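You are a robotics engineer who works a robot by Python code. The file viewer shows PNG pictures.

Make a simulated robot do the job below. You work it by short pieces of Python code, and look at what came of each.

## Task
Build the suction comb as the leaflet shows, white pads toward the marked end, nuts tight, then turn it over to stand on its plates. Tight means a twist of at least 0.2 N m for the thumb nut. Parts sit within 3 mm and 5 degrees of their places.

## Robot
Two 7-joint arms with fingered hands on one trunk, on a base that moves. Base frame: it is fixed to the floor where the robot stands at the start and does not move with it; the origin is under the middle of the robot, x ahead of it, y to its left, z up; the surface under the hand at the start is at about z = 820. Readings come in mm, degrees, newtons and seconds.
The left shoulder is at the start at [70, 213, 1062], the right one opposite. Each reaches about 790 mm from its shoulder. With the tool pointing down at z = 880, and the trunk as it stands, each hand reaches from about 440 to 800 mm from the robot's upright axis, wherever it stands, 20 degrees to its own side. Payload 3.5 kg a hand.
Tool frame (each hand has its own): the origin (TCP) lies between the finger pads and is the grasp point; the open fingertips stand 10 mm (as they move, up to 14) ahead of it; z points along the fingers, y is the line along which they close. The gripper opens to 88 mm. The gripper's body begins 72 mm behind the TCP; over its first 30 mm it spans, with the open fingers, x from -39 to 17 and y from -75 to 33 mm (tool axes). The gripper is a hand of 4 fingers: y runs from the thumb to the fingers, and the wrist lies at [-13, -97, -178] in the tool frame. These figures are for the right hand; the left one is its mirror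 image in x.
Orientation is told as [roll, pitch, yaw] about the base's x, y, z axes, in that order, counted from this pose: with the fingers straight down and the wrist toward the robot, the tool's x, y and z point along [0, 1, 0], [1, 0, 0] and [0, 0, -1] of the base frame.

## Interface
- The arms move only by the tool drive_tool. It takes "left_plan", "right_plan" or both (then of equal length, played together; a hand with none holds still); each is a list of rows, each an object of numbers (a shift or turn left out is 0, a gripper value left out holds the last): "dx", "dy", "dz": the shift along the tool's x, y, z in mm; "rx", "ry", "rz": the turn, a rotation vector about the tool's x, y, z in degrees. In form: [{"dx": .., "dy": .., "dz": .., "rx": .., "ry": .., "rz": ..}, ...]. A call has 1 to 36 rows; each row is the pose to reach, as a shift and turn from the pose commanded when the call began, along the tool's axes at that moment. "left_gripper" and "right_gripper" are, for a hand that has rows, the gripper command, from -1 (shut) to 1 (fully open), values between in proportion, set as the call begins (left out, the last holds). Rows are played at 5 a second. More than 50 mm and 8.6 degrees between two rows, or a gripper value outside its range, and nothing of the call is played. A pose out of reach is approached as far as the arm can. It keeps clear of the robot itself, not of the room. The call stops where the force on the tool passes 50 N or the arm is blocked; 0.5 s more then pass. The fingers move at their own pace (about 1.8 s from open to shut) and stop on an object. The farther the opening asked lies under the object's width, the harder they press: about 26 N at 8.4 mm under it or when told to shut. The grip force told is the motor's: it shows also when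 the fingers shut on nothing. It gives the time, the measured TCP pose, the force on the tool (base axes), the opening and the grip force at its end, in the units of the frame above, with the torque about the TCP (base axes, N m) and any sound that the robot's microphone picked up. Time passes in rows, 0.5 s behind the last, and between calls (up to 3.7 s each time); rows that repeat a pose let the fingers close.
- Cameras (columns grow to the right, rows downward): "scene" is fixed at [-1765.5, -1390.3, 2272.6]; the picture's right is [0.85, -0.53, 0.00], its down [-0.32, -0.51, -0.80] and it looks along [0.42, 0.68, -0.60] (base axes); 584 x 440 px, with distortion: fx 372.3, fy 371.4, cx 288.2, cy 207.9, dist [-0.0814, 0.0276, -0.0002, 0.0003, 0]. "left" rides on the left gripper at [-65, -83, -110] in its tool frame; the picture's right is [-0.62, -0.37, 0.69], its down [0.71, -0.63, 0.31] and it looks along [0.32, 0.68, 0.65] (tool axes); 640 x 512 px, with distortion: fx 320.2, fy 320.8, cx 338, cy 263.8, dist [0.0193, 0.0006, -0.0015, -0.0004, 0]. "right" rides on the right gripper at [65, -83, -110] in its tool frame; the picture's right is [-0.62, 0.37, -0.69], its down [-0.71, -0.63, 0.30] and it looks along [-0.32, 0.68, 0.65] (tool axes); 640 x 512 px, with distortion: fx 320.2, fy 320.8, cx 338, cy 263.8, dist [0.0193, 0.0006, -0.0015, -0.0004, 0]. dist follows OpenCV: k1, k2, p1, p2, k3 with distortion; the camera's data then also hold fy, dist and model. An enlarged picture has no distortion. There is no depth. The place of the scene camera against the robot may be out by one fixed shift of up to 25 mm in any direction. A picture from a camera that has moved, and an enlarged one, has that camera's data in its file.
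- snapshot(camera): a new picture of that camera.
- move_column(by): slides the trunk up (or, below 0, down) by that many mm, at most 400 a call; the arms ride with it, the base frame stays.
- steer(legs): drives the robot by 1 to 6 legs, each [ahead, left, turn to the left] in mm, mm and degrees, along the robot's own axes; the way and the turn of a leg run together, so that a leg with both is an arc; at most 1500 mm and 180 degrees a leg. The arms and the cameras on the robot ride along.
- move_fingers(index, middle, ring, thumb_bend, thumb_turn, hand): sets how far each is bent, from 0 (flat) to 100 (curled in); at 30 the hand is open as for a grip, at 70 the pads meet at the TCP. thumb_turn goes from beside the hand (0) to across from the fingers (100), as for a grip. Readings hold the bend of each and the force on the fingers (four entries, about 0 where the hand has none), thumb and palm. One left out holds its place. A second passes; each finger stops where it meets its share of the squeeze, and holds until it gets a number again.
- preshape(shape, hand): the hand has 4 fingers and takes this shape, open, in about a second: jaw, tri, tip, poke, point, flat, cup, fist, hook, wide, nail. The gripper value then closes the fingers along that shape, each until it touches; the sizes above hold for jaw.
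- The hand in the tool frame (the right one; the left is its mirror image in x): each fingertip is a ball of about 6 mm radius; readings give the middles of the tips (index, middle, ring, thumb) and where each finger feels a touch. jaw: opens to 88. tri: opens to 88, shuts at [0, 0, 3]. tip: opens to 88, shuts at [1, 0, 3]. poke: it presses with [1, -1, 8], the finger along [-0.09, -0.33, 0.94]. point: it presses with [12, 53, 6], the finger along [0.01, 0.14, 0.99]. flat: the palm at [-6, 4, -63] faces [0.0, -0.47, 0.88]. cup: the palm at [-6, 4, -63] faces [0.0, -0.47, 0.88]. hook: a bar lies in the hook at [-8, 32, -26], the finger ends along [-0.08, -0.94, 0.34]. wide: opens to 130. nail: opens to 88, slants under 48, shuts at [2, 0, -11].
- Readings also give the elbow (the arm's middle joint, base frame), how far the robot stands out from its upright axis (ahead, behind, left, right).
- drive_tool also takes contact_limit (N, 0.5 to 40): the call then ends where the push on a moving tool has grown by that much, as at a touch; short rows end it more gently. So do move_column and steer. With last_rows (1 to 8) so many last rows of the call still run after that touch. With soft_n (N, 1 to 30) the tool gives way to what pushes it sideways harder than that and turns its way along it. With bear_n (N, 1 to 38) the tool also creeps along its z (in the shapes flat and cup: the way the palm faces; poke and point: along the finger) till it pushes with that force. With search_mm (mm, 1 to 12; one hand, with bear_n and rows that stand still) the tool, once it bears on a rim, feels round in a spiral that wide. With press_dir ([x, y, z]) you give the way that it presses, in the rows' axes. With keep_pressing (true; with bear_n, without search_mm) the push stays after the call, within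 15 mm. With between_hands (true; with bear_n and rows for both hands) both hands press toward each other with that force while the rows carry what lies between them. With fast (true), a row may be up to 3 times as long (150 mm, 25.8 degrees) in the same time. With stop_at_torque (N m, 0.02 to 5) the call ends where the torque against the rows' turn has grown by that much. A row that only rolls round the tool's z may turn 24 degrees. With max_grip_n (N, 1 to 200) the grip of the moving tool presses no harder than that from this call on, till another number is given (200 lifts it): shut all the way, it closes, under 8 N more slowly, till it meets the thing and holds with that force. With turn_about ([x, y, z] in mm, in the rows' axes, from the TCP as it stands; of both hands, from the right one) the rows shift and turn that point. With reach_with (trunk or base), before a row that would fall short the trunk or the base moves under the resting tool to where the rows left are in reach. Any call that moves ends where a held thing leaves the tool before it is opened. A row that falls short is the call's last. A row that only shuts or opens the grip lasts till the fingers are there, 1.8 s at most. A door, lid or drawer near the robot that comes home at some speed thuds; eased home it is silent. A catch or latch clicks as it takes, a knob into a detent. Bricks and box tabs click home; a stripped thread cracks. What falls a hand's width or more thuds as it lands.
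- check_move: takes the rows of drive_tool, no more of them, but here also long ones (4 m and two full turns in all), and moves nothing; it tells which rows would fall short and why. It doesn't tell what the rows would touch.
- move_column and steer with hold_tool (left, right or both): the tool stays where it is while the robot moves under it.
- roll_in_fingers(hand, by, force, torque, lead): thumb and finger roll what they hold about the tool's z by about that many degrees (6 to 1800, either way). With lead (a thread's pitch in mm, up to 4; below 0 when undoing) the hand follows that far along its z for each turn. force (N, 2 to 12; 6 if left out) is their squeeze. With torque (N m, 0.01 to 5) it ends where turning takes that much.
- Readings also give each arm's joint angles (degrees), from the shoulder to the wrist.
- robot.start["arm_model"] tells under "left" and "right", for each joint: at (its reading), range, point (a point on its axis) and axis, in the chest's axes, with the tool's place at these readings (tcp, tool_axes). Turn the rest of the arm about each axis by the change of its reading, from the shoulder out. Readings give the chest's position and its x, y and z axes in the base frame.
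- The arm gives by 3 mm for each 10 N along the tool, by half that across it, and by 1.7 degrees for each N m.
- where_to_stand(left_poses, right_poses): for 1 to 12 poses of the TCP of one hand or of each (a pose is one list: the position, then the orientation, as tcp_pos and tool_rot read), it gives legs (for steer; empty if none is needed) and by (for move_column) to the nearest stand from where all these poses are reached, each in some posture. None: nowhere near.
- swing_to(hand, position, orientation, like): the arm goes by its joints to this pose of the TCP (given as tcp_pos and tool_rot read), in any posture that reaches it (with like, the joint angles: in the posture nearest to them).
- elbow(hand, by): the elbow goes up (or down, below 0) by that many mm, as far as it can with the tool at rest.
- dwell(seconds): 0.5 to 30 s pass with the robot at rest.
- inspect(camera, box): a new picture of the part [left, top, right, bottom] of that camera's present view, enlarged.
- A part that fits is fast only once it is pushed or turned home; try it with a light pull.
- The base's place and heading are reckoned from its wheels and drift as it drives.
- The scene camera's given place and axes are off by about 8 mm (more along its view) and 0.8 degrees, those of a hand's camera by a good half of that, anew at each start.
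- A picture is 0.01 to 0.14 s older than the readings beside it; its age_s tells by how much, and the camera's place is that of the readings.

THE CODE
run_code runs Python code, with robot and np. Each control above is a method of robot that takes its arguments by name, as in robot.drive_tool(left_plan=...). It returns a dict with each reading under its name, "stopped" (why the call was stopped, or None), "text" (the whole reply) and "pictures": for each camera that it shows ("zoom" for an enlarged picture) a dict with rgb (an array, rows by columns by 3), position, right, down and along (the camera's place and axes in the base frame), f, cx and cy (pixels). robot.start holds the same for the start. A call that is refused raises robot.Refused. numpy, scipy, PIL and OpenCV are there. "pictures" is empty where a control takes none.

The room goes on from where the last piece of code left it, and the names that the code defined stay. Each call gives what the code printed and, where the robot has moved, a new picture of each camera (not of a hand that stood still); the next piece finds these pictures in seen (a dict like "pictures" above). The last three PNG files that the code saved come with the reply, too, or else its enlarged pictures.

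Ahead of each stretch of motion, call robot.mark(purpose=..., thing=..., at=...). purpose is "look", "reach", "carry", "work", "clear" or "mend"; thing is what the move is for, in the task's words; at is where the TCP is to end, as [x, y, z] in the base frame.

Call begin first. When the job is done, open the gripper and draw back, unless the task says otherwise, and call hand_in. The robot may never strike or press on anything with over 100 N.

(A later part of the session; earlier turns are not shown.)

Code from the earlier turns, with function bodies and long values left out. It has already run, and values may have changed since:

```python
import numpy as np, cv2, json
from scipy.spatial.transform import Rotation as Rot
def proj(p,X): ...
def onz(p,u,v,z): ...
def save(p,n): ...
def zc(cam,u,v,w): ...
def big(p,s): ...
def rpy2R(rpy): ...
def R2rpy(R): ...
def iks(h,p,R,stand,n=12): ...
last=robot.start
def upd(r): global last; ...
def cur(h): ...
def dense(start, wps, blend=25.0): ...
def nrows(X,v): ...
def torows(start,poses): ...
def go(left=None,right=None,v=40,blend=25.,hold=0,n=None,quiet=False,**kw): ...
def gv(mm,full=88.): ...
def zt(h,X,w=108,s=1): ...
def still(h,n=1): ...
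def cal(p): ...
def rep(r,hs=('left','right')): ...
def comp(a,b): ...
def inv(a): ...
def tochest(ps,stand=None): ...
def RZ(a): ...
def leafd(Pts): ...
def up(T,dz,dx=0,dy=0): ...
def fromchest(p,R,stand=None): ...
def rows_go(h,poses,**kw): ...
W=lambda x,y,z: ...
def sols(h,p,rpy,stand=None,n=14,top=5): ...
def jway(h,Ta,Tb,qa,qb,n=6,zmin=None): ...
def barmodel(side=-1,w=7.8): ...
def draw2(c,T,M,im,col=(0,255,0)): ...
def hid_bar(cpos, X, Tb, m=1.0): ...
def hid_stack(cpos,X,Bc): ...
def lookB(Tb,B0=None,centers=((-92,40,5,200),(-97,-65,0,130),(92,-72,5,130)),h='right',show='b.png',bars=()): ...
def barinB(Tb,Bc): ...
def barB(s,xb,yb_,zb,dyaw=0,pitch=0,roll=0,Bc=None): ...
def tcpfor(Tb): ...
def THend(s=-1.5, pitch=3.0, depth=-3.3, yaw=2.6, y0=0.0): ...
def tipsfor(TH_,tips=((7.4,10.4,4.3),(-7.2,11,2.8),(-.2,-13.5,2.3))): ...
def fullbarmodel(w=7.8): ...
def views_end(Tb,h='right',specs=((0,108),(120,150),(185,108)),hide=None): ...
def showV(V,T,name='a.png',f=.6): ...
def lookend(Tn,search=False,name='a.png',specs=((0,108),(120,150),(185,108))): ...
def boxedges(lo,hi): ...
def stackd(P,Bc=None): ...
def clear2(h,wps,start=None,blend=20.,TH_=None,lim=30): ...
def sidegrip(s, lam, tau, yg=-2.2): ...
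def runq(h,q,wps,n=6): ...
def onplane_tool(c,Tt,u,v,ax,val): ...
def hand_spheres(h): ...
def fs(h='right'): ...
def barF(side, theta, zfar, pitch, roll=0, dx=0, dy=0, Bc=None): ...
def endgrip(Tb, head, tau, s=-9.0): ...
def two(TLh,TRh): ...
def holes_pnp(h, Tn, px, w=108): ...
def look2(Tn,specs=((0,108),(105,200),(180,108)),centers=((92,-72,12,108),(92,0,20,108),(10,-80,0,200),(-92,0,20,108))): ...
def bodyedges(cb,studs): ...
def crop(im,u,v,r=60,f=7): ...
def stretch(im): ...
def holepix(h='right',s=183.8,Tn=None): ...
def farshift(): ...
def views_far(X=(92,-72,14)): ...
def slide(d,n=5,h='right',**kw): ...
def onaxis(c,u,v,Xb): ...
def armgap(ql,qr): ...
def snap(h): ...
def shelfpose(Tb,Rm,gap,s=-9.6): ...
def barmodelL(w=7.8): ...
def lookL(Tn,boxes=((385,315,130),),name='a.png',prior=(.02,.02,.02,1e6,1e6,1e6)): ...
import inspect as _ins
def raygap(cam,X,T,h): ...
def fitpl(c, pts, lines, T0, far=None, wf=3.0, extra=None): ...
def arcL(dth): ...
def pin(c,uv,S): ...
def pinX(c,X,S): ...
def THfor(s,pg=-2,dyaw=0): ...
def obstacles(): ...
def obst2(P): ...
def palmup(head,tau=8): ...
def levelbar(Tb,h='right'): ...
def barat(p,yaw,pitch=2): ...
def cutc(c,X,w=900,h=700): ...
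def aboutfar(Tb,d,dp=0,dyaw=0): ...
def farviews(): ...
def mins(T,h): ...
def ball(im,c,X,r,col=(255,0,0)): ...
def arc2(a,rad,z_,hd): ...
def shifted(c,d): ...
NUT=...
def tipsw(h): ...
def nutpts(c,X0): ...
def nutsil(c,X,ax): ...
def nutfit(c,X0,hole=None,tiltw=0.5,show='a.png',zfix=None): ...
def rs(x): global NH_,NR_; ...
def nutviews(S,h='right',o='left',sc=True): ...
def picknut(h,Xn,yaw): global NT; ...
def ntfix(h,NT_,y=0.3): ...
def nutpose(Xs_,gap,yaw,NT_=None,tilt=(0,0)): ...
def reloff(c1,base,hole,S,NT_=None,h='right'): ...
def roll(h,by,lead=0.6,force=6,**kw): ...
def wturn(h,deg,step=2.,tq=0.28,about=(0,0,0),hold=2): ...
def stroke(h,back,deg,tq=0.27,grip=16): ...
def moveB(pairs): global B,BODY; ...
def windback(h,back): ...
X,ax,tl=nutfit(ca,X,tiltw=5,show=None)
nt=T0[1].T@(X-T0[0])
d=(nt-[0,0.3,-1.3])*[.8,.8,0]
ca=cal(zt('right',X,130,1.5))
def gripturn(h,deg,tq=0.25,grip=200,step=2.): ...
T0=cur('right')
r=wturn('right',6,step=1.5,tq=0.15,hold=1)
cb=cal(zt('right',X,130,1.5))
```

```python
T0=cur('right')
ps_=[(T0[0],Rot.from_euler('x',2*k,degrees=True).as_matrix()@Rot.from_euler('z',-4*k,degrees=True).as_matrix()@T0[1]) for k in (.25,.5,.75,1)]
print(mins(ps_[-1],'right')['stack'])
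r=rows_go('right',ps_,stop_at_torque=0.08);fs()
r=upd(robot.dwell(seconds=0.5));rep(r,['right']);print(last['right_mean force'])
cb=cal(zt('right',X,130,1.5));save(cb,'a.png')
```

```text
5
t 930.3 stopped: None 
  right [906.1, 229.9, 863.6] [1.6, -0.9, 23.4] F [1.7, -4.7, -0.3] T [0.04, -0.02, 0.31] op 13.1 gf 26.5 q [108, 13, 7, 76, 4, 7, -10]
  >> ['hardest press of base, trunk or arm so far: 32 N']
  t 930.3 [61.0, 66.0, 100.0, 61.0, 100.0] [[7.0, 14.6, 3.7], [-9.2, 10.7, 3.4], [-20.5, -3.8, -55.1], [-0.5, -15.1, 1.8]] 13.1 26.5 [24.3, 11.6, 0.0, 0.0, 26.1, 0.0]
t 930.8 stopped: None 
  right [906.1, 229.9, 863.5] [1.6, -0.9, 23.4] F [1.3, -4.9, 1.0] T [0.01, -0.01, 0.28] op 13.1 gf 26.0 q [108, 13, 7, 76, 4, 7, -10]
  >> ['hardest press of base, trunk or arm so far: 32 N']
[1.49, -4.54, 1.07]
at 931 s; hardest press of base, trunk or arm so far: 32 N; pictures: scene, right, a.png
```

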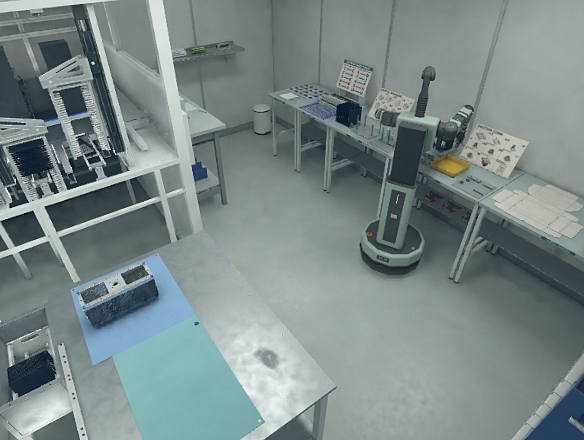

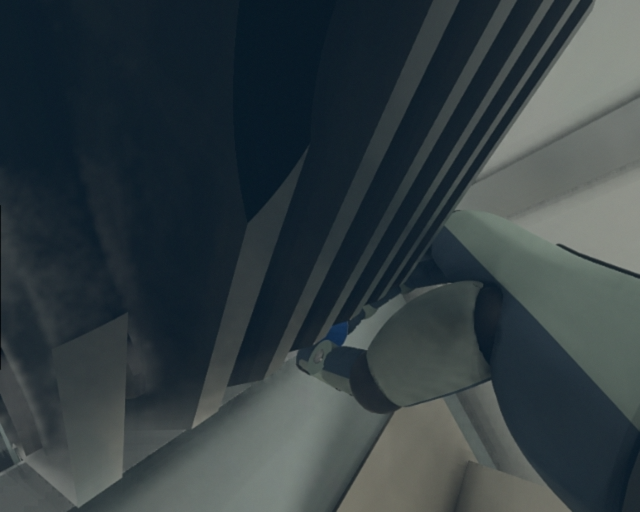

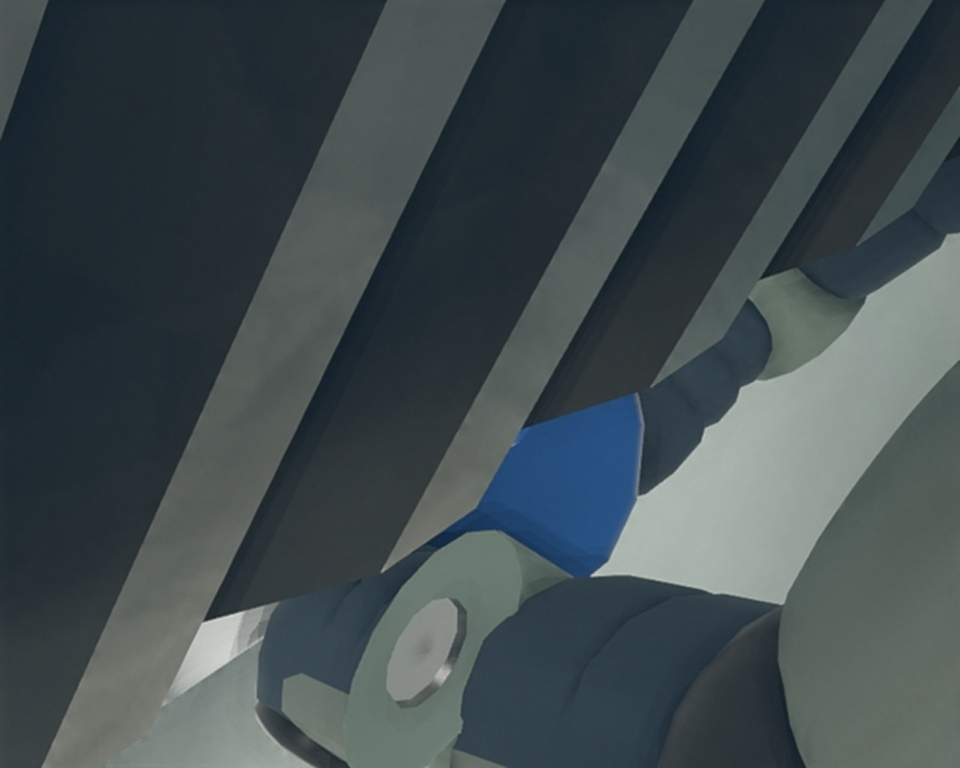

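```python
robot.mark(purpose='clear',thing='thumb nut 2',at=[900,225,895])
T0=cur('right');XFR=X.copy()
X1=W(-91.9,-71.9,21);Rg=rpy2R([0,0,-33]);T1g=(X1-Rg@[0,0.3,-1.3],Rg);T1p=up(T1g,26)
rows=torows(T0,[(T0[0],rpy2R([1.5,-.8,25.5])),(T0[0],rpy2R([1,-.5,28.5])),(T0[0],rpy2R([.5,-.3,32])),(T0[0],rpy2R([0,0,36])),(T0[0],rpy2R([0,0,40]))])
r=upd(robot.drive_tool(right_plan=rows,right_gripper=gv(40),max_grip_n=200));rep(r,['right']);fs()
c1=cal(zt('right',X,130,1.5));Xq,ax,tl=nutfit(c1,X,tiltw=5);print(Xq,tl)
T0=cur('right');wR=[up(T0,30),(np.array([865,200,902.]),rpy2R([0,0,42])),(np.array([770,180,908.]),rpy2R([0,0,25])),(np.array([722,215,900.]),rpy2R([0,0,-20])),T1p]
print(clear2('right',wR,blend=15,lim=30));q=runq('right',np.array(last['right_joint angles']),[T0]+wR+[T1g])
```

```text
t 933.1 stopped: None 
  right [907.9, 231.5, 862.7] [0.4, 0.2, 40.0] F [-0.9, -0.4, 0.8] T [-0.01, 0.02, -0.02] op 40.9 gf 0.1 q [106, 14, 3, 72, -9, 0, -24]
  >> ['hardest press of base, trunk or arm so far: 32 N']
  t 933.1 [52.0, 51.0, 96.0, 50.0, 100.0] [[7.5, 26.0, 3.0], [-6.5, 26.6, 2.8], [-21.0, -4.9, -47.9], [0.8, -27.4, 2.0]] 40.9 0.1 [0.0, 0.0, 0.1, 0.1, 0.0, 0.0]
[908.92 232.67 864.47] [-0.1 -0. ]
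{('hand', 'body'): (np.float64(0.6), 0.0, 1), ('hand', 'stack'): (np.float64(12.2), 1.0, 5), ('hand', 'leaflet'): (np.float64(17.7), 0.0, 20)}
   [908. 232. 893.] [ 0.  0. 40.] [110  21  13  74   0  -3 -33] 10 39 0.0
   [865. 200. 902.] [ 0.  0. 42.] [117  30  16  91   4   5 -42] 17 45 0.0
   [770. 180. 908.] [ 0.  0. 25.] [120  38  28 118  30  31 -22] 30 26 0.0
   [722. 215. 900.] [  0.   0. -20.] [117   0  32 113  60  11  61] 83 23 0.0
   [723. 241. 890.] [  0.   0. -33.] [113  -7  32 100  63  -2  69] 13 16 0.0
   [723. 241. 864.] [  0.   0. -33.] [108  -7  32  97  63   1  68] 5 16 0.0
at 933 s; hardest press of base, trunk or arm so far: 32 N; pictures: scene, right, a.png
```

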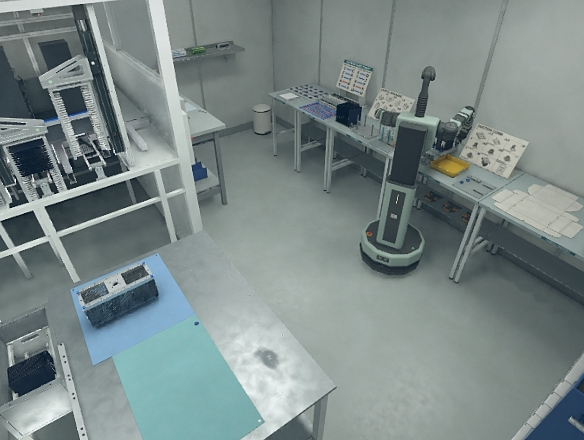

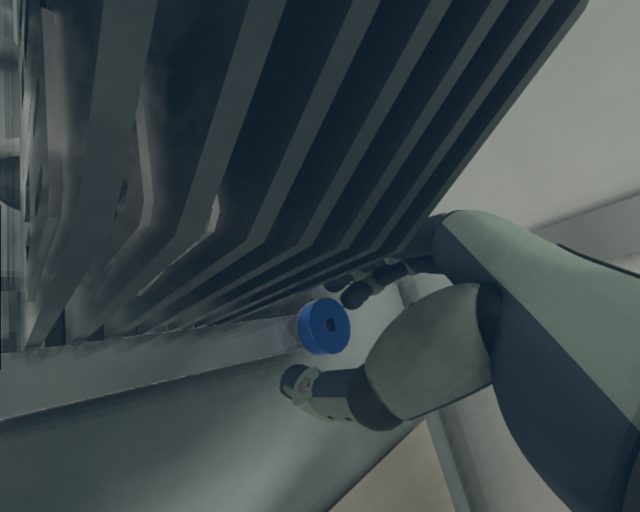

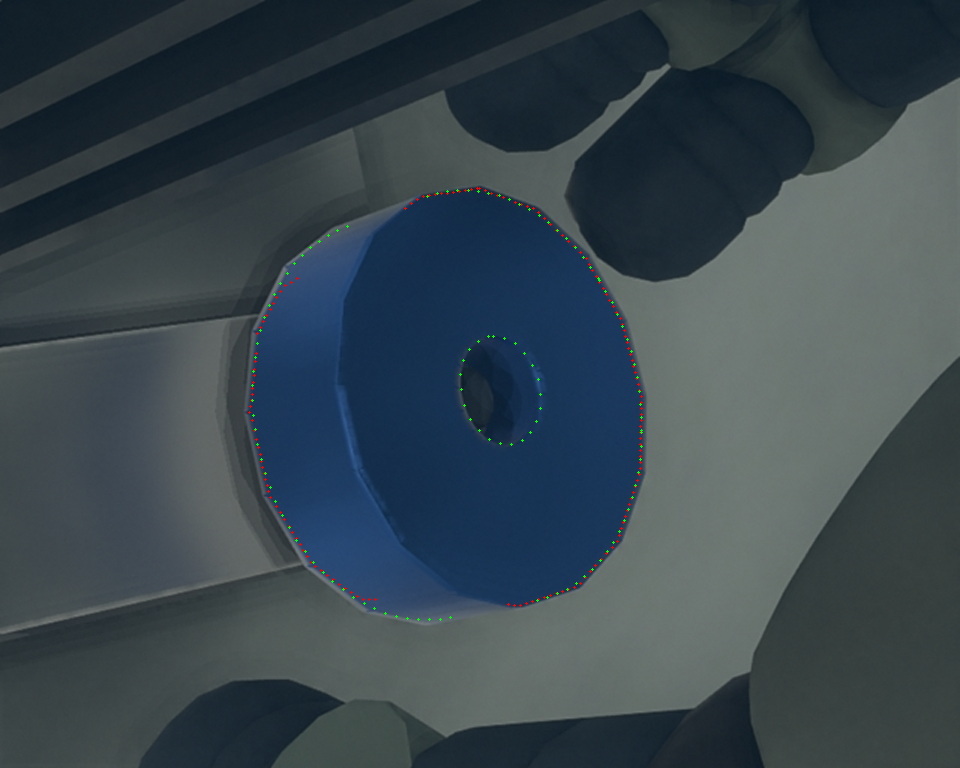

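```python
robot.mark(purpose='reach',thing='thumb nut 1',at=T1g[0].round().tolist())
r=go(right=wR,v=36,blend=15)
c1=cal(zt('right',X1,130,1.5));X,ax,tl=nutfit(c1,X1,tiltw=5);print(X,tl,X-X1)
```

```text
t 937.7 stopped: None 
  right [723.3, 243.7, 889.7] [0.3, 0.0, -33.2] F [0.5, 0.3, -0.3] T [-0.03, -0.01, 0.04] op 41.5 gf 0.1 q [118, -13, 25, 103, 53, -5, 74]
  >> ['hardest press of base, trunk or arm so far: 32 N']
[724.42 241.45 865.37] [0.  0.2] [ 1.36  0.21 -0.03]
at 938 s; hardest press of base, trunk or arm so far: 32 N; pictures: scene, right, a.png
```

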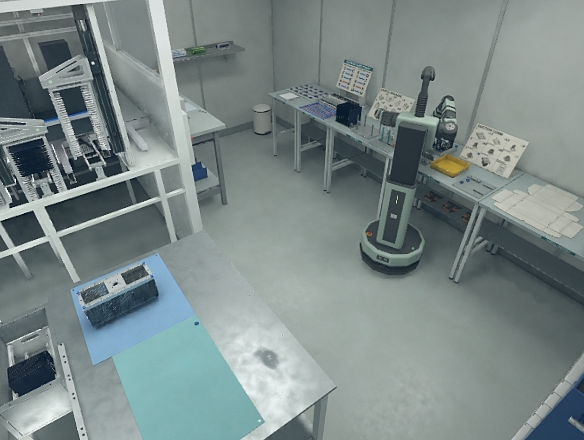

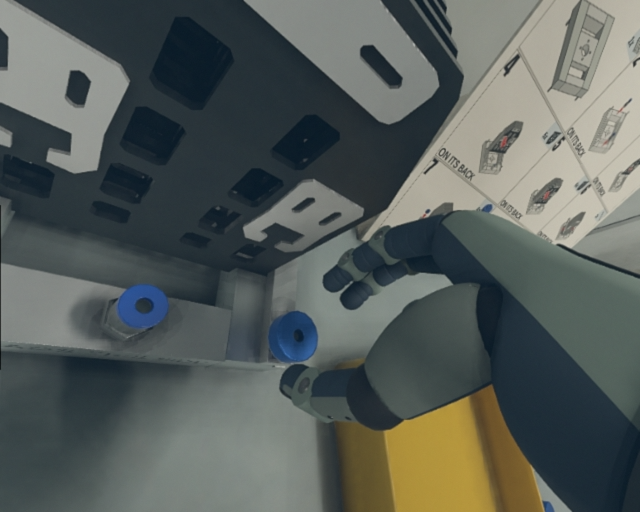

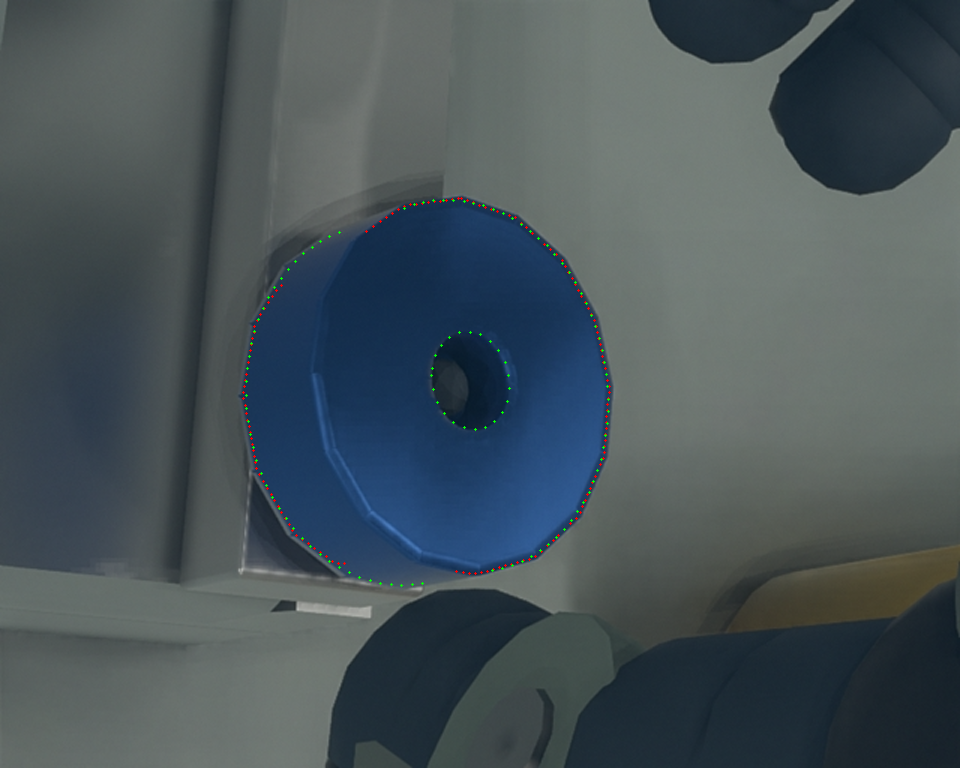

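```python
def phase(c,Xn,uvs): return [round(float(np.degrees(np.arctan2(*(onz(c,*uv,Xn[2]-.3)-Xn)[[1,0]]))%22.5),1) for uv in uvs]
print('facets',phase(c1,X,[(457,198),(518,216),(314,374),(612,388)]))
def seat(h,Xn,yaw):
    Rg=rpy2R([0,0,yaw]);r=go(**{h:[(Xn-Rg@[0,0.3,-1.3],Rg)],h+'_gripper':gv(33)},v=9,hold=1,quiet=True)
    c=cal(zt(h,Xn,130,1.5));X,ax,tl=nutfit(c,Xn,tiltw=5,show=None);T0=cur(h);nt=T0[1].T@(X-T0[0]);print('nut in tool',nt.round(1),tl);return X,nt
def fullgrip(h,d=(0,0,0),fmin=22):
    T0=cur(h);upd(robot.drive_tool(**{h+'_plan':torows(T0,[(T0[0]+T0[1]@np.array(d,float),T0[1])]*5),h+'_gripper':-1},max_grip_n=200))
    for i in range(8):
        f=last[h+'_finger forces']
        if f[4]>fmin: break
        upd(robot.dwell(seconds=0.5))
    tp=last[h+'_fingertips'];print('grip',last['time_s'],last[h+'_wrist_force'],last[h+'_torque'],[last[h+'_finger forces'][j] for j in(0,1,4)],[tp[j] for j in(0,1,3)])
    return np.linalg.norm(last[h+'_wrist_force'][:2])<5.5 and tp[0][0]*tp[1][0]<0
X,nt=seat('right',X,-33)
assert np.abs(nt).max()<4
robot.mark(purpose='work',thing='thumb nut 1',at=cur('right')[0].round().tolist())
ok=fullgrip('right',(nt-[0,.3,-1.3])*[.7,.7,0])
if ok: r=wturn('right',23,step=2,tq=0.27,hold=0)
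cb=cal(zt('right',X,130,1.5));save(cb,'a.png')
```

```text
facets [4.9, 2.8, 3.9, 3.5]
nut in tool [ 0.3  0.6 -2.1] [0.  0.1]
grip 942.0 [0.5, 0.5, -0.5] [-0.02, 0.0, -0.04] [12.9, 15.3, 25.7] [[6.8, 12.8, 2.8], [-5.4, 13.3, 3.0], [0.6, -17.0, 1.8]]
t 946.1 stopped: None 
  right [721.9, 239.8, 863.9] [-0.3, -0.2, -55.8] F [-4.6, -1.3, 0.0] T [-0.07, 0.01, 0.12] op 13.1 gf 26.3 q [107, -12, 28, 86, 64, -19, 82]
  >> ['hardest press of base, trunk or arm so far: 32 N']
  t 946.1 [63.0, 66.0, 100.0, 60.0, 100.0] [[7.4, 14.1, 2.9], [-7.3, 11.0, 3.1], [-20.9, -4.2, -55.3], [-0.9, -15.1, 1.6]] 13.1 26.3 [14.8, 12.0, 0.0, 0.0, 25.1, 0.0]
at 946 s; hardest press of base, trunk or arm so far: 32 N; pictures: scene, right, a.png
```

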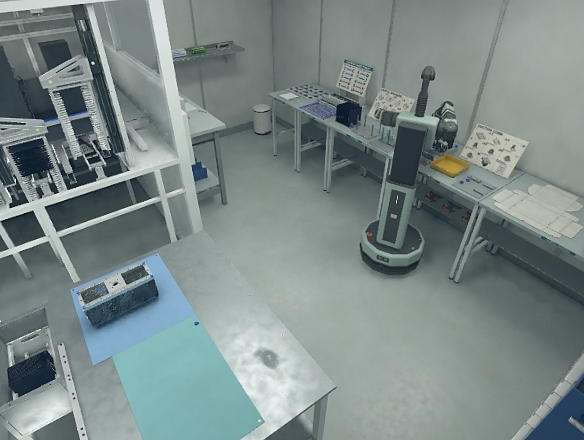

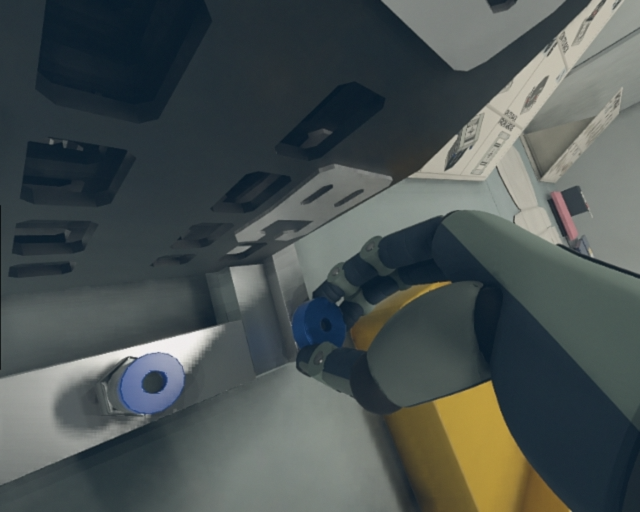

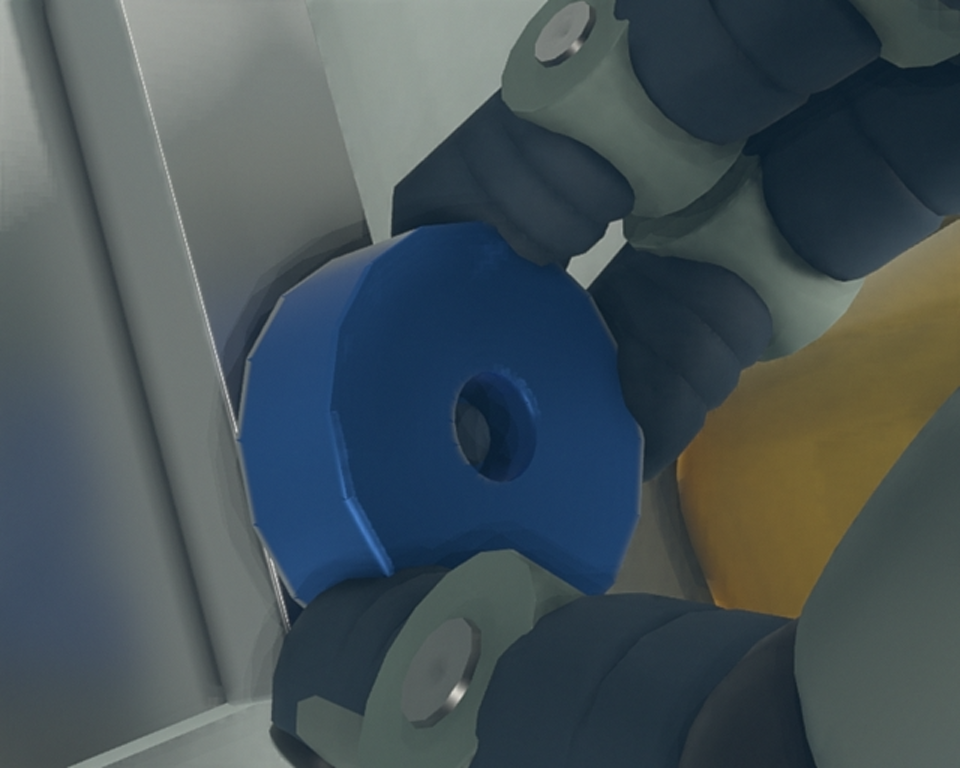

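```python
Xh=onz(cb,495,425,X[2]);print('facets',phase(cb,Xh,[(332,411),(343,501),(642,431),(638,513)]))
T0=cur('right')
ps_=[(T0[0],Rot.from_euler('y',-2.5*k,degrees=True).as_matrix()@Rot.from_euler('z',-10*k,degrees=True).as_matrix()@T0[1]) for k in np.arange(1,9)/8]
print(mins(ps_[-1],'right')['stack'],two(cur('left'),ps_[-1]))
assert mins(ps_[-1],'right')['stack']>=5
r=rows_go('right',ps_,stop_at_torque=0.18);fs()
cb=cal(zt('right',X,130,1.5));save(cb,'a.png')
```

```text
facets [3.2, 3.9, 5.7, 4.6]
5 (np.float64(62.3), (np.int64(20), np.int64(21)))
t 949.8 stopped: stopped in row 8 (right hand): the torque grew by the amount asked; the commanded pose is now the measured one 
  right [721.1, 241.1, 863.6] [1.7, -1.6, -65.2] F [-2.7, -2.2, -0.3] T [-0.06, 0.0, 0.32] op 13.4 gf 26.3 q [105, -14, 28, 81, 68, -24, 87]
  >> ['hardest press of base, trunk or arm so far: 32 N']
  t 949.8 [63.0, 65.0, 100.0, 60.0, 100.0] [[8.1, 14.6, 2.6], [-7.9, 11.8, 3.1], [-20.9, -4.2, -55.3], [-1.4, -13.7, 1.8]] 13.4 26.3 [17.8, 9.2, 0.0, 0.0, 28.2, 0.1]
at 950 s; hardest press of base, trunk or arm so far: 32 N; pictures: scene, right, a.png
```

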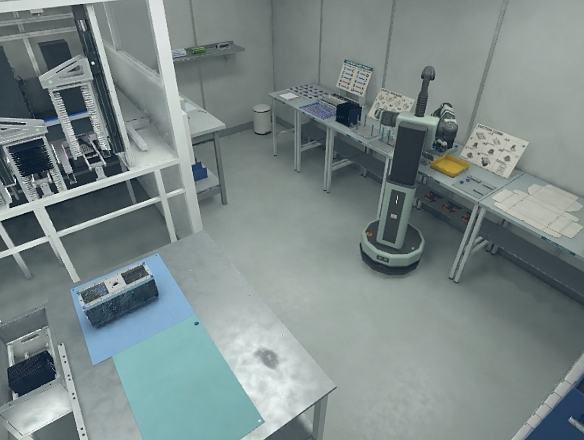

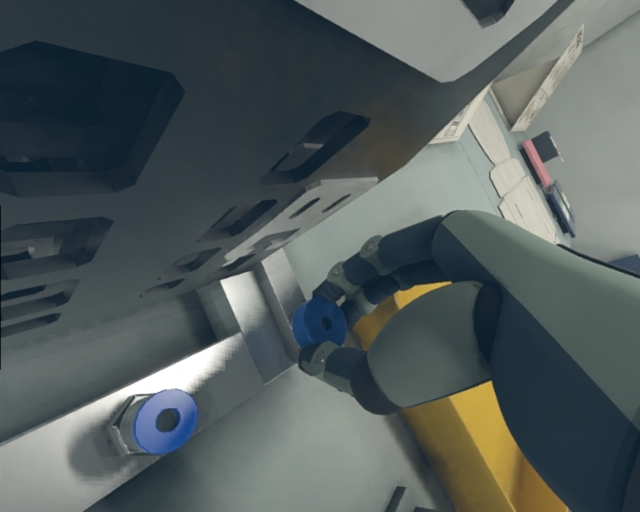

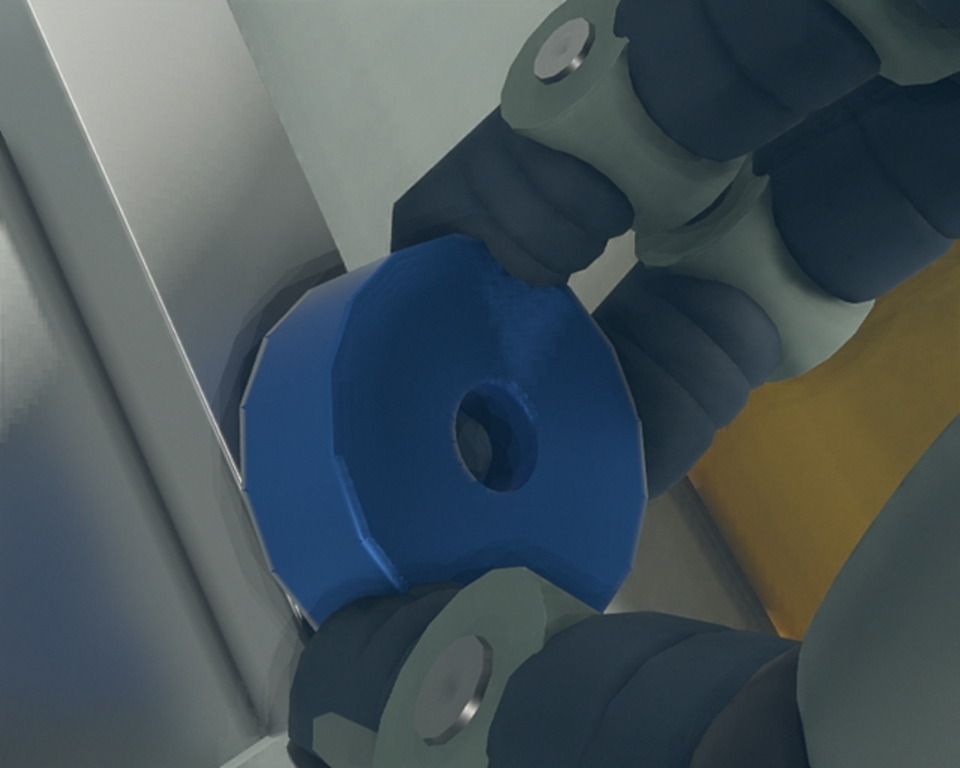

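```python
Xh=onz(cb,497,436,X[2]);print('facets',phase(cb,Xh,[(335,456),(331,370),(640,423),(647,500)]))
SNL=W(-91.9,71.9,21);SFL=W(91.9,71.9,21)
import time
t0=time.time()
for stand in [(235,150,-13,1214),(240,170,-16,1214),(245,150,-8,1214),(240,130,-10,1190)]:
    print(stand)
    for nm,p_,yw in [('B',NUT['B'],-60),('C',NUT['C'],-60),('NL58',SNL,56),('NL23',SNL,23),('FL-38',SFL,-38),('FL-72',SFL,-72)]:
        o=iks('left',np.array(p_,float),rpy2R([0,0,yw]),stand,n=6);print('  ',nm,[(round(m),q.round().astype(int).tolist(),el.round().astype(int).tolist()) for m,q,el in o[:1]])
print(time.time()-t0)
```

```text
facets [2.8, 2.3, 1.9, 2.3]
(235, 150, -13, 1214)
   B [(16, [33, -7, 109, 92, 39, 71, -108], [498, 244, 978])]
   C [(11, [79, -12, 71, 83, 43, 34, -53], [598, 195, 1151])]
   NL58 [(29, [114, 18, 17, 113, 55, 16, 63], [629, 361, 1307])]
   NL23 [(23, [103, 57, 46, 120, 61, 46, 4], [574, 533, 1235])]
   FL-38 [(58, [88, 49, 60, 60, 23, -18, -90], [600, 497, 1194])]
   FL-72 [(23, [81, 34, 39, 25, -5, -61, -92], [624, 432, 1154])]
(240, 170, -16, 1214)
   B [(15, [32, -8, 109, 90, 33, 73, -113], [503, 247, 976])]
   C [(15, [64, -8, 89, 79, 48, 46, -71], [593, 218, 1088])]
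   NL58 [(27, [115, 15, 14, 117, 54, 15, 70], [643, 348, 1312])]
   NL23 [(21, [107, 54, 39, 123, 62, 46, 15], [605, 523, 1249])]
   FL-38 [(44, [103, 24, -19, 64, -40, -6, -30], [653, 406, 1248])]
   FL-72 [(35, [85, 41, 56, 37, 26, -51, -119], [637, 461, 1177])]
(245, 150, -8, 1214)
   B [(7, [64, -16, 81, 87, 53, 50, -60], [569, 207, 1090])]
   C [(8, [72, -15, 77, 79, 45, 37, -63], [586, 210, 1124])]
   NL58 [(31, [114, 9, 17, 112, 53, 14, 65], [622, 351, 1310])]
   NL23 [(25, [114, 36, 26, 119, 47, 40, 15], [598, 478, 1292])]
   FL-38 [(56, [90, 41, 54, 58, 19, -19, -85], [600, 493, 1198])]
   FL-72 [(9, [76, 24, 43, 11, 0, -68, -96], [618, 412, 1129])]
(240, 130, -10, 1190)
   B [(9, [76, -14, 77, 96, 57, 45, -42], [591, 181, 1117])]
   C [(11, [83, -12, 72, 89, 46, 33, -49], [604, 193, 1148])]
   NL58 [(26, [122, 3, 2, 117, 37, 11, 66], [607, 293, 1321])]
   NL23 [(22, [113, 55, 38, 122, 57, 42, 3], [560, 523, 1243])]
   FL-38 [(50, [86, 49, 72, 57, 34, -18, -98], [590, 490, 1168])]
   FL-72 [(20, [83, 32, 39, 22, -4, -66, -92], [620, 419, 1136])]
1.5707495212554932
at 950 s; hardest press of base, trunk or arm so far: 32 N; pictures: none, as the robot has not moved
```

```python
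rep(last);fs('right');fs('left')
print(last['text'])
s_=snap('scene');save(big(zc('scene',330,150,160),2),'a.png');save(snap('left'),'b.png');save(snap('right'),'c.png')
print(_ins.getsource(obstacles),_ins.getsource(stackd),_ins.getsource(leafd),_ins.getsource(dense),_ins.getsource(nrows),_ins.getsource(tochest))
```

```text
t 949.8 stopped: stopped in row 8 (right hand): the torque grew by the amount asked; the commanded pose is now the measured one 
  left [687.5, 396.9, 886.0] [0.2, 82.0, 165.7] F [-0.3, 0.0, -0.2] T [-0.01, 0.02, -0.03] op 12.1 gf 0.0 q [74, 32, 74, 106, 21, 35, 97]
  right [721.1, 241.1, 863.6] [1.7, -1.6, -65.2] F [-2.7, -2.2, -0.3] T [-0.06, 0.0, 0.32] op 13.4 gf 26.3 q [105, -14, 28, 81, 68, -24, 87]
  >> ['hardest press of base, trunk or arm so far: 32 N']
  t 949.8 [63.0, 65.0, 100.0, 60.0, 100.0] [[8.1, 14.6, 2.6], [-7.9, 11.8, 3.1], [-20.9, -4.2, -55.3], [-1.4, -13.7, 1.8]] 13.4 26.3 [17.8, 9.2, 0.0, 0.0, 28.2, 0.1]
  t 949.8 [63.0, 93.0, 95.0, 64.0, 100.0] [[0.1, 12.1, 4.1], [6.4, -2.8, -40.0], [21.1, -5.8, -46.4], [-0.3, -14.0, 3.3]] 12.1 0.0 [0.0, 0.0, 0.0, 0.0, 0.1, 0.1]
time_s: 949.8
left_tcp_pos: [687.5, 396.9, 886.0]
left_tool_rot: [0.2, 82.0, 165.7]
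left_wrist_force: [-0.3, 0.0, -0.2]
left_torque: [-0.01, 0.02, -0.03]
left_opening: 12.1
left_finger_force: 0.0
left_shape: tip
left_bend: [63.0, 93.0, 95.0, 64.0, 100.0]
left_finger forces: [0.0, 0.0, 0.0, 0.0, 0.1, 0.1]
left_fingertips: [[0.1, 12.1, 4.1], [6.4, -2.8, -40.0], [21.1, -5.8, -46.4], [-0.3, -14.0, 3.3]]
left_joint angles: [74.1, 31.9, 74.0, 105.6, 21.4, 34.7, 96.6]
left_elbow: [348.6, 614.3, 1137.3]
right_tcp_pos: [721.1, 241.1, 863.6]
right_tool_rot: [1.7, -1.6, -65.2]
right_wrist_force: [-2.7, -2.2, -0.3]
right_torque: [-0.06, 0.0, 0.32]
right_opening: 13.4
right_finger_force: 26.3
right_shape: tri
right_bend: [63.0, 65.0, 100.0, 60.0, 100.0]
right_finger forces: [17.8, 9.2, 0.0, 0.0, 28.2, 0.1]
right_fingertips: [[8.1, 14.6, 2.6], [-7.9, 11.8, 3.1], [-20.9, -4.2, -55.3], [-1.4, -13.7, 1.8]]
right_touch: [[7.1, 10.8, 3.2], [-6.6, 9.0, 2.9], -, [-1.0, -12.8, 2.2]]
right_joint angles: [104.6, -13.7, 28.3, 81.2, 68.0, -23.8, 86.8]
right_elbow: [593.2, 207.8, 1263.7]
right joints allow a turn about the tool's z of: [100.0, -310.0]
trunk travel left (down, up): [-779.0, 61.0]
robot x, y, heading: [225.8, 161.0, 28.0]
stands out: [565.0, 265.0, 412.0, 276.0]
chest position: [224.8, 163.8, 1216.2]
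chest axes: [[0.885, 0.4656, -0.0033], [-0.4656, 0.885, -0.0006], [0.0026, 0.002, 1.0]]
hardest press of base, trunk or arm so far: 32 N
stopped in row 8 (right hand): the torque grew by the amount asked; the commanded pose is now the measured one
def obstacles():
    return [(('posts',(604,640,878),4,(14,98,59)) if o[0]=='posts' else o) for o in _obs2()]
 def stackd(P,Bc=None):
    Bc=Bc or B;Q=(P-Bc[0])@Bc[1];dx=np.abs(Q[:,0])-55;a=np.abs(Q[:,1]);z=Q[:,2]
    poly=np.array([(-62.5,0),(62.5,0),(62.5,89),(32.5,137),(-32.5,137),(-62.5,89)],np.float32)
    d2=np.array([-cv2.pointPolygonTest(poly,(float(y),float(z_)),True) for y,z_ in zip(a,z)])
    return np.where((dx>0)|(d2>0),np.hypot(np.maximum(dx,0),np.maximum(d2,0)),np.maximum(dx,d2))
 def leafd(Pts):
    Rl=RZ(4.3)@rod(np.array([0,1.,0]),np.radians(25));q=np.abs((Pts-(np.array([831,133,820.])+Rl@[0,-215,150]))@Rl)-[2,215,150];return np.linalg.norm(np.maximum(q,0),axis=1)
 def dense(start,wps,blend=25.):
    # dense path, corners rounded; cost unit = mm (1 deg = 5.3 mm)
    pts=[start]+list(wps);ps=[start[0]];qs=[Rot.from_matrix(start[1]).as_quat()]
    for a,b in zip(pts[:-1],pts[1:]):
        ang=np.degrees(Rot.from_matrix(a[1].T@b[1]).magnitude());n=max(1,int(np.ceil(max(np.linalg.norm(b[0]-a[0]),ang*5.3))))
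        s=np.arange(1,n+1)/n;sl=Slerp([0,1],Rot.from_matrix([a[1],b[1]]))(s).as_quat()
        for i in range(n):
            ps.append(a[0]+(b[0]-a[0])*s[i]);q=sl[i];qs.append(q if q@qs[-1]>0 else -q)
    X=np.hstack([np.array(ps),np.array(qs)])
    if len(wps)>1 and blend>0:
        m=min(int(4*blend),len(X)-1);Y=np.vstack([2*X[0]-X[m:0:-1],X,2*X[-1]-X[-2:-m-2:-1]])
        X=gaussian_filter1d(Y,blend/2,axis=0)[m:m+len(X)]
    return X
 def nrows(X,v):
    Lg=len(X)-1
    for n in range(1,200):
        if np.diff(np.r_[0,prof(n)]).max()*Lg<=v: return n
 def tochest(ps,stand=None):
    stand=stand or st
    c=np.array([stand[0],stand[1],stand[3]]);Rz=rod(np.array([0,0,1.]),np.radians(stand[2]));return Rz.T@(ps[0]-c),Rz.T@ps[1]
at 950 s; hardest press of base, trunk or arm so far: 32 N; pictures: a.png, b.png, c.png
```

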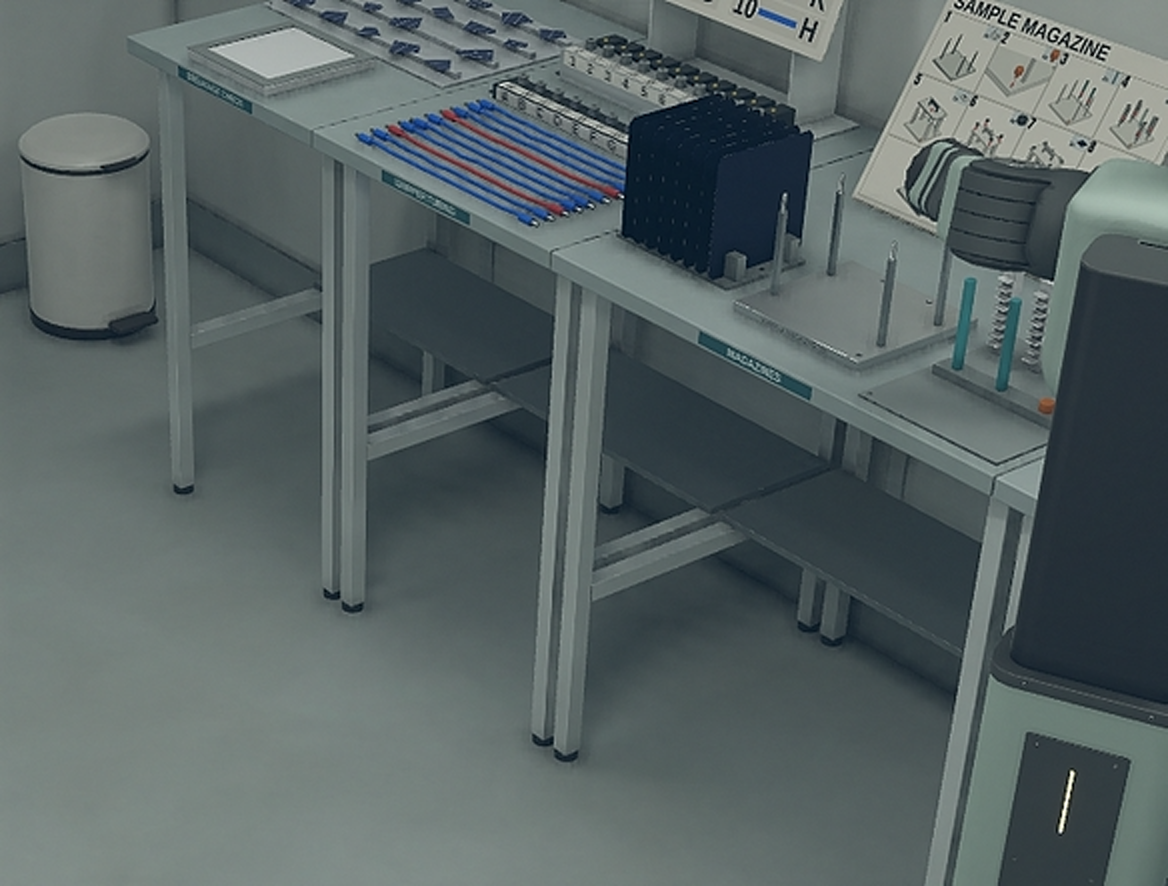

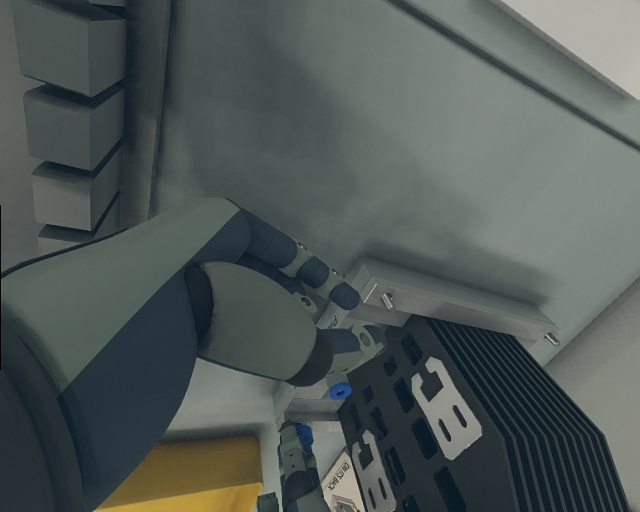

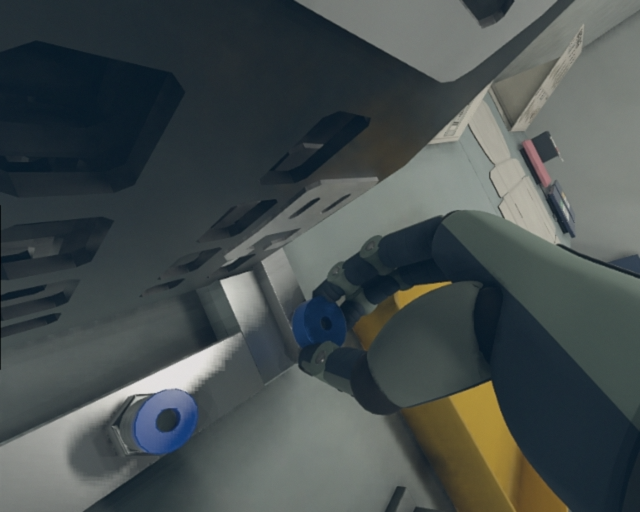

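```python
s_=snap('scene');u,v=proj(s_,[650,-100,850]);print(u,v);save(big(zc('scene',u,v,170),2),'a.png')
st2=(238,165,-15,1215.5)
def standT(s): return (np.array([s[0],s[1],0.]),RZ(s[2]))
def via(T,s_from,s_to): return comp(standT(s_to),comp(inv(standT(s_from)),T))
for nm in 'BC':
    print(nm);sols('left',NUT[nm],[0,0,-60],stand=st2,top=2)
for y in(58,45,25):
    print('NL',y);sols('left',W(-91.9,71.9,20),[0,0,y],stand=st2,top=2)
for y in(-36,-46,-70):
    print('FL',y);sols('left',W(91.9,71.9,20),[0,0,y],stand=st2,top=2)
print(obstacles())
```

```text
470.6258269097047 170.9282081480634
B
    16 [  33.   -7.  109.   90.   35.   72. -111.] [502. 246. 980.]
    15 [ 42.  -8. 103.  88.  47.  67. -90.] [ 533.  234. 1008.]
C
    16 [ 54.  -7. 100.  80.  47.  53. -86.] [ 571.  231. 1049.]
    11 [ 77. -12.  72.  80.  43.  35. -54.] [ 600.  196. 1146.]
NL 58
    29 [115.  11.  11. 115.  49.  12.  71.] [ 636.  329. 1316.]
    3 [  13.   47.  144.  116.  -27.  112. -100.] [ 480.  530. 1013.]
NL 45
    26 [114.  25.  20. 118.  58.  27.  55.] [ 639.  396. 1301.]
    24 [117.   3.   0. 120.  35.  21.  64.] [ 628.  298. 1326.]
NL 25
    22 [107.  51.  39. 121.  62.  45.  17.] [ 604.  514. 1253.]
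    21 [119.  17.   1. 123.  29.  37.  34.] [ 631.  368. 1330.]
FL -36
    65 [ 98.  48.  38.  67.   9. -15. -74.] [ 615.  499. 1223.]
    45 [102.  23. -19.  62. -39.  -6. -28.] [ 649.  403. 1245.]
FL -46
    51 [100.  32.  -4.  57. -33. -20. -46.] [ 641.  439. 1233.]
    43 [  75.   52.   89.   55.   41.  -16. -113.] [ 605.  508. 1163.]
FL -70
    37 [ 88.  39.  32.  39. -10. -52. -87.] [ 632.  459. 1182.]
    32 [  83.   39.   57.   34.   27.  -51. -118.] [ 633.  453. 1172.]
[('tray', (611.5, 72, 843), 5, (114, 103, 23)), ('body', (np.float64(817.7924980265593), np.float64(309.3765063041745), 845), np.float64(-2.31450204004571), (105, 81, 25)), ('posts', (604, 640, 878), 4, (14, 98, 59)), ('table', (700, 200, 720), 4, (340, 1200, 100)), ('rackbase', (536, 346, 843), 2.85, (52, 140, 23)), ('stack', (np.float64(817.8424572368301), np.float64(309.37448706939017), 908), np.float64(-2.31450204004571), (54.25, 62, 73))]
at 950 s; hardest press of base, trunk or arm so far: 32 N; pictures: a.png
```

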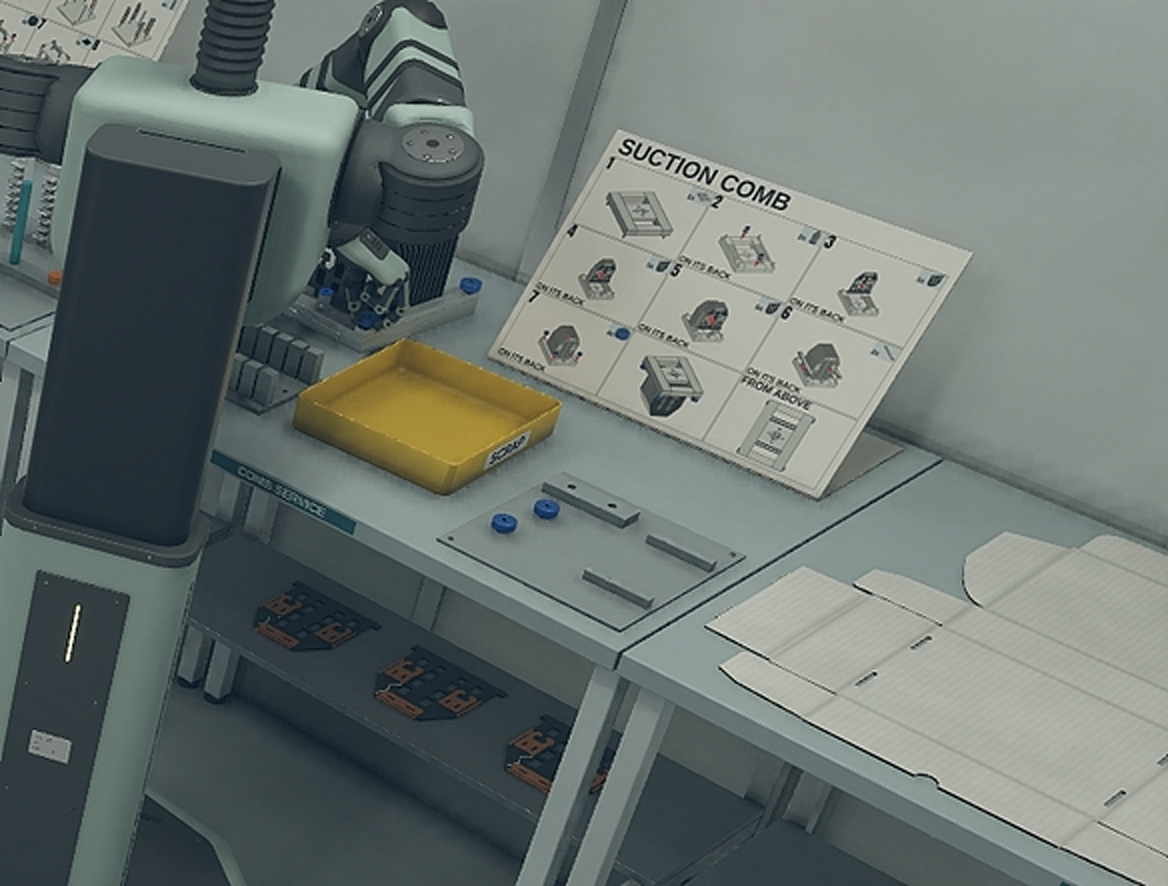

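```python
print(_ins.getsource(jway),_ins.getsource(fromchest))
st=(225.7,161,28,1215.5)
qL=np.array(last['left_joint angles']);qR=np.array(last['right_joint angles'])
TpreC=(NUT['C']+[0,0,95],rpy2R([0,0,-60]))
TL1=via(TpreC,st2,st);print(TL1[0],R2rpy(TL1[1]))
oL=sols('left',TL1[0],R2rpy(TL1[1]),top=5)
for p,y in(((590,-300,1010),-15),((560,-330,1020),-30),((600,-280,1000),0)):
    TRp=via((np.array(p,float),rpy2R([0,0,y])),st2,st);print('R park',TRp[0].round(),R2rpy(TRp[1]).round(),mins(TRp,'right'));sols('right',TRp[0],R2rpy(TRp[1]),top=4)
```

```text
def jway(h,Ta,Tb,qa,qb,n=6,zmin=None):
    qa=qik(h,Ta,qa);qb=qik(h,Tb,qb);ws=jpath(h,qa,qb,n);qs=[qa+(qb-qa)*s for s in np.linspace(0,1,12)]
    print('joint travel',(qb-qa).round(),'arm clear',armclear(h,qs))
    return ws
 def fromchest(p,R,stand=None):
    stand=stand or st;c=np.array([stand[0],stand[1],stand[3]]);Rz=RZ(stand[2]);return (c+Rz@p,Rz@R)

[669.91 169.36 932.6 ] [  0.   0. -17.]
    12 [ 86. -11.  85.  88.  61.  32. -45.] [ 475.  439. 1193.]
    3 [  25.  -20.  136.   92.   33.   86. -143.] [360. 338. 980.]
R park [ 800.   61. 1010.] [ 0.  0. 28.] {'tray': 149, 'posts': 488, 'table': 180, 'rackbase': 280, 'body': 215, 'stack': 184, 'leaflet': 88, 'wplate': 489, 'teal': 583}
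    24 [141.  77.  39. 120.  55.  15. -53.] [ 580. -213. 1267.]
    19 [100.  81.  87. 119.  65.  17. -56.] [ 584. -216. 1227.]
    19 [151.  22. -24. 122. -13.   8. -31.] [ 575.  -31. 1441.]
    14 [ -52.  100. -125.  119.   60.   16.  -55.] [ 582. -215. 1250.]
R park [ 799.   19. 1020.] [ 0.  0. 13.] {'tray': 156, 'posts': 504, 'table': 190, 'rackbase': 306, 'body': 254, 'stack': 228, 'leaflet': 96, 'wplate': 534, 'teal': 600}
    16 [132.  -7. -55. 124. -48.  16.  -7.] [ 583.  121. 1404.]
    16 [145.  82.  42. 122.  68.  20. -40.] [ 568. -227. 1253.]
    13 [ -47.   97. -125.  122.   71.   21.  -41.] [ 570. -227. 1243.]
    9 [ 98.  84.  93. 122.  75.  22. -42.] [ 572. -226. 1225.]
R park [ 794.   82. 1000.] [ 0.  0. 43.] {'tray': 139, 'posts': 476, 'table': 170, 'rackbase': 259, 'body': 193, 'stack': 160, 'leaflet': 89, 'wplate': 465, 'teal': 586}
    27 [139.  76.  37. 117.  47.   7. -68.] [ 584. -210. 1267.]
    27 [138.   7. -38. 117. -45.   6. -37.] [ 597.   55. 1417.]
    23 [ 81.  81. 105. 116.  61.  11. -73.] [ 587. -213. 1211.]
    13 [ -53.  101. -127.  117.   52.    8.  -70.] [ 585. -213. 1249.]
at 950 s; hardest press of base, trunk or arm so far: 32 N; pictures: none, as the robot has not moved
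```

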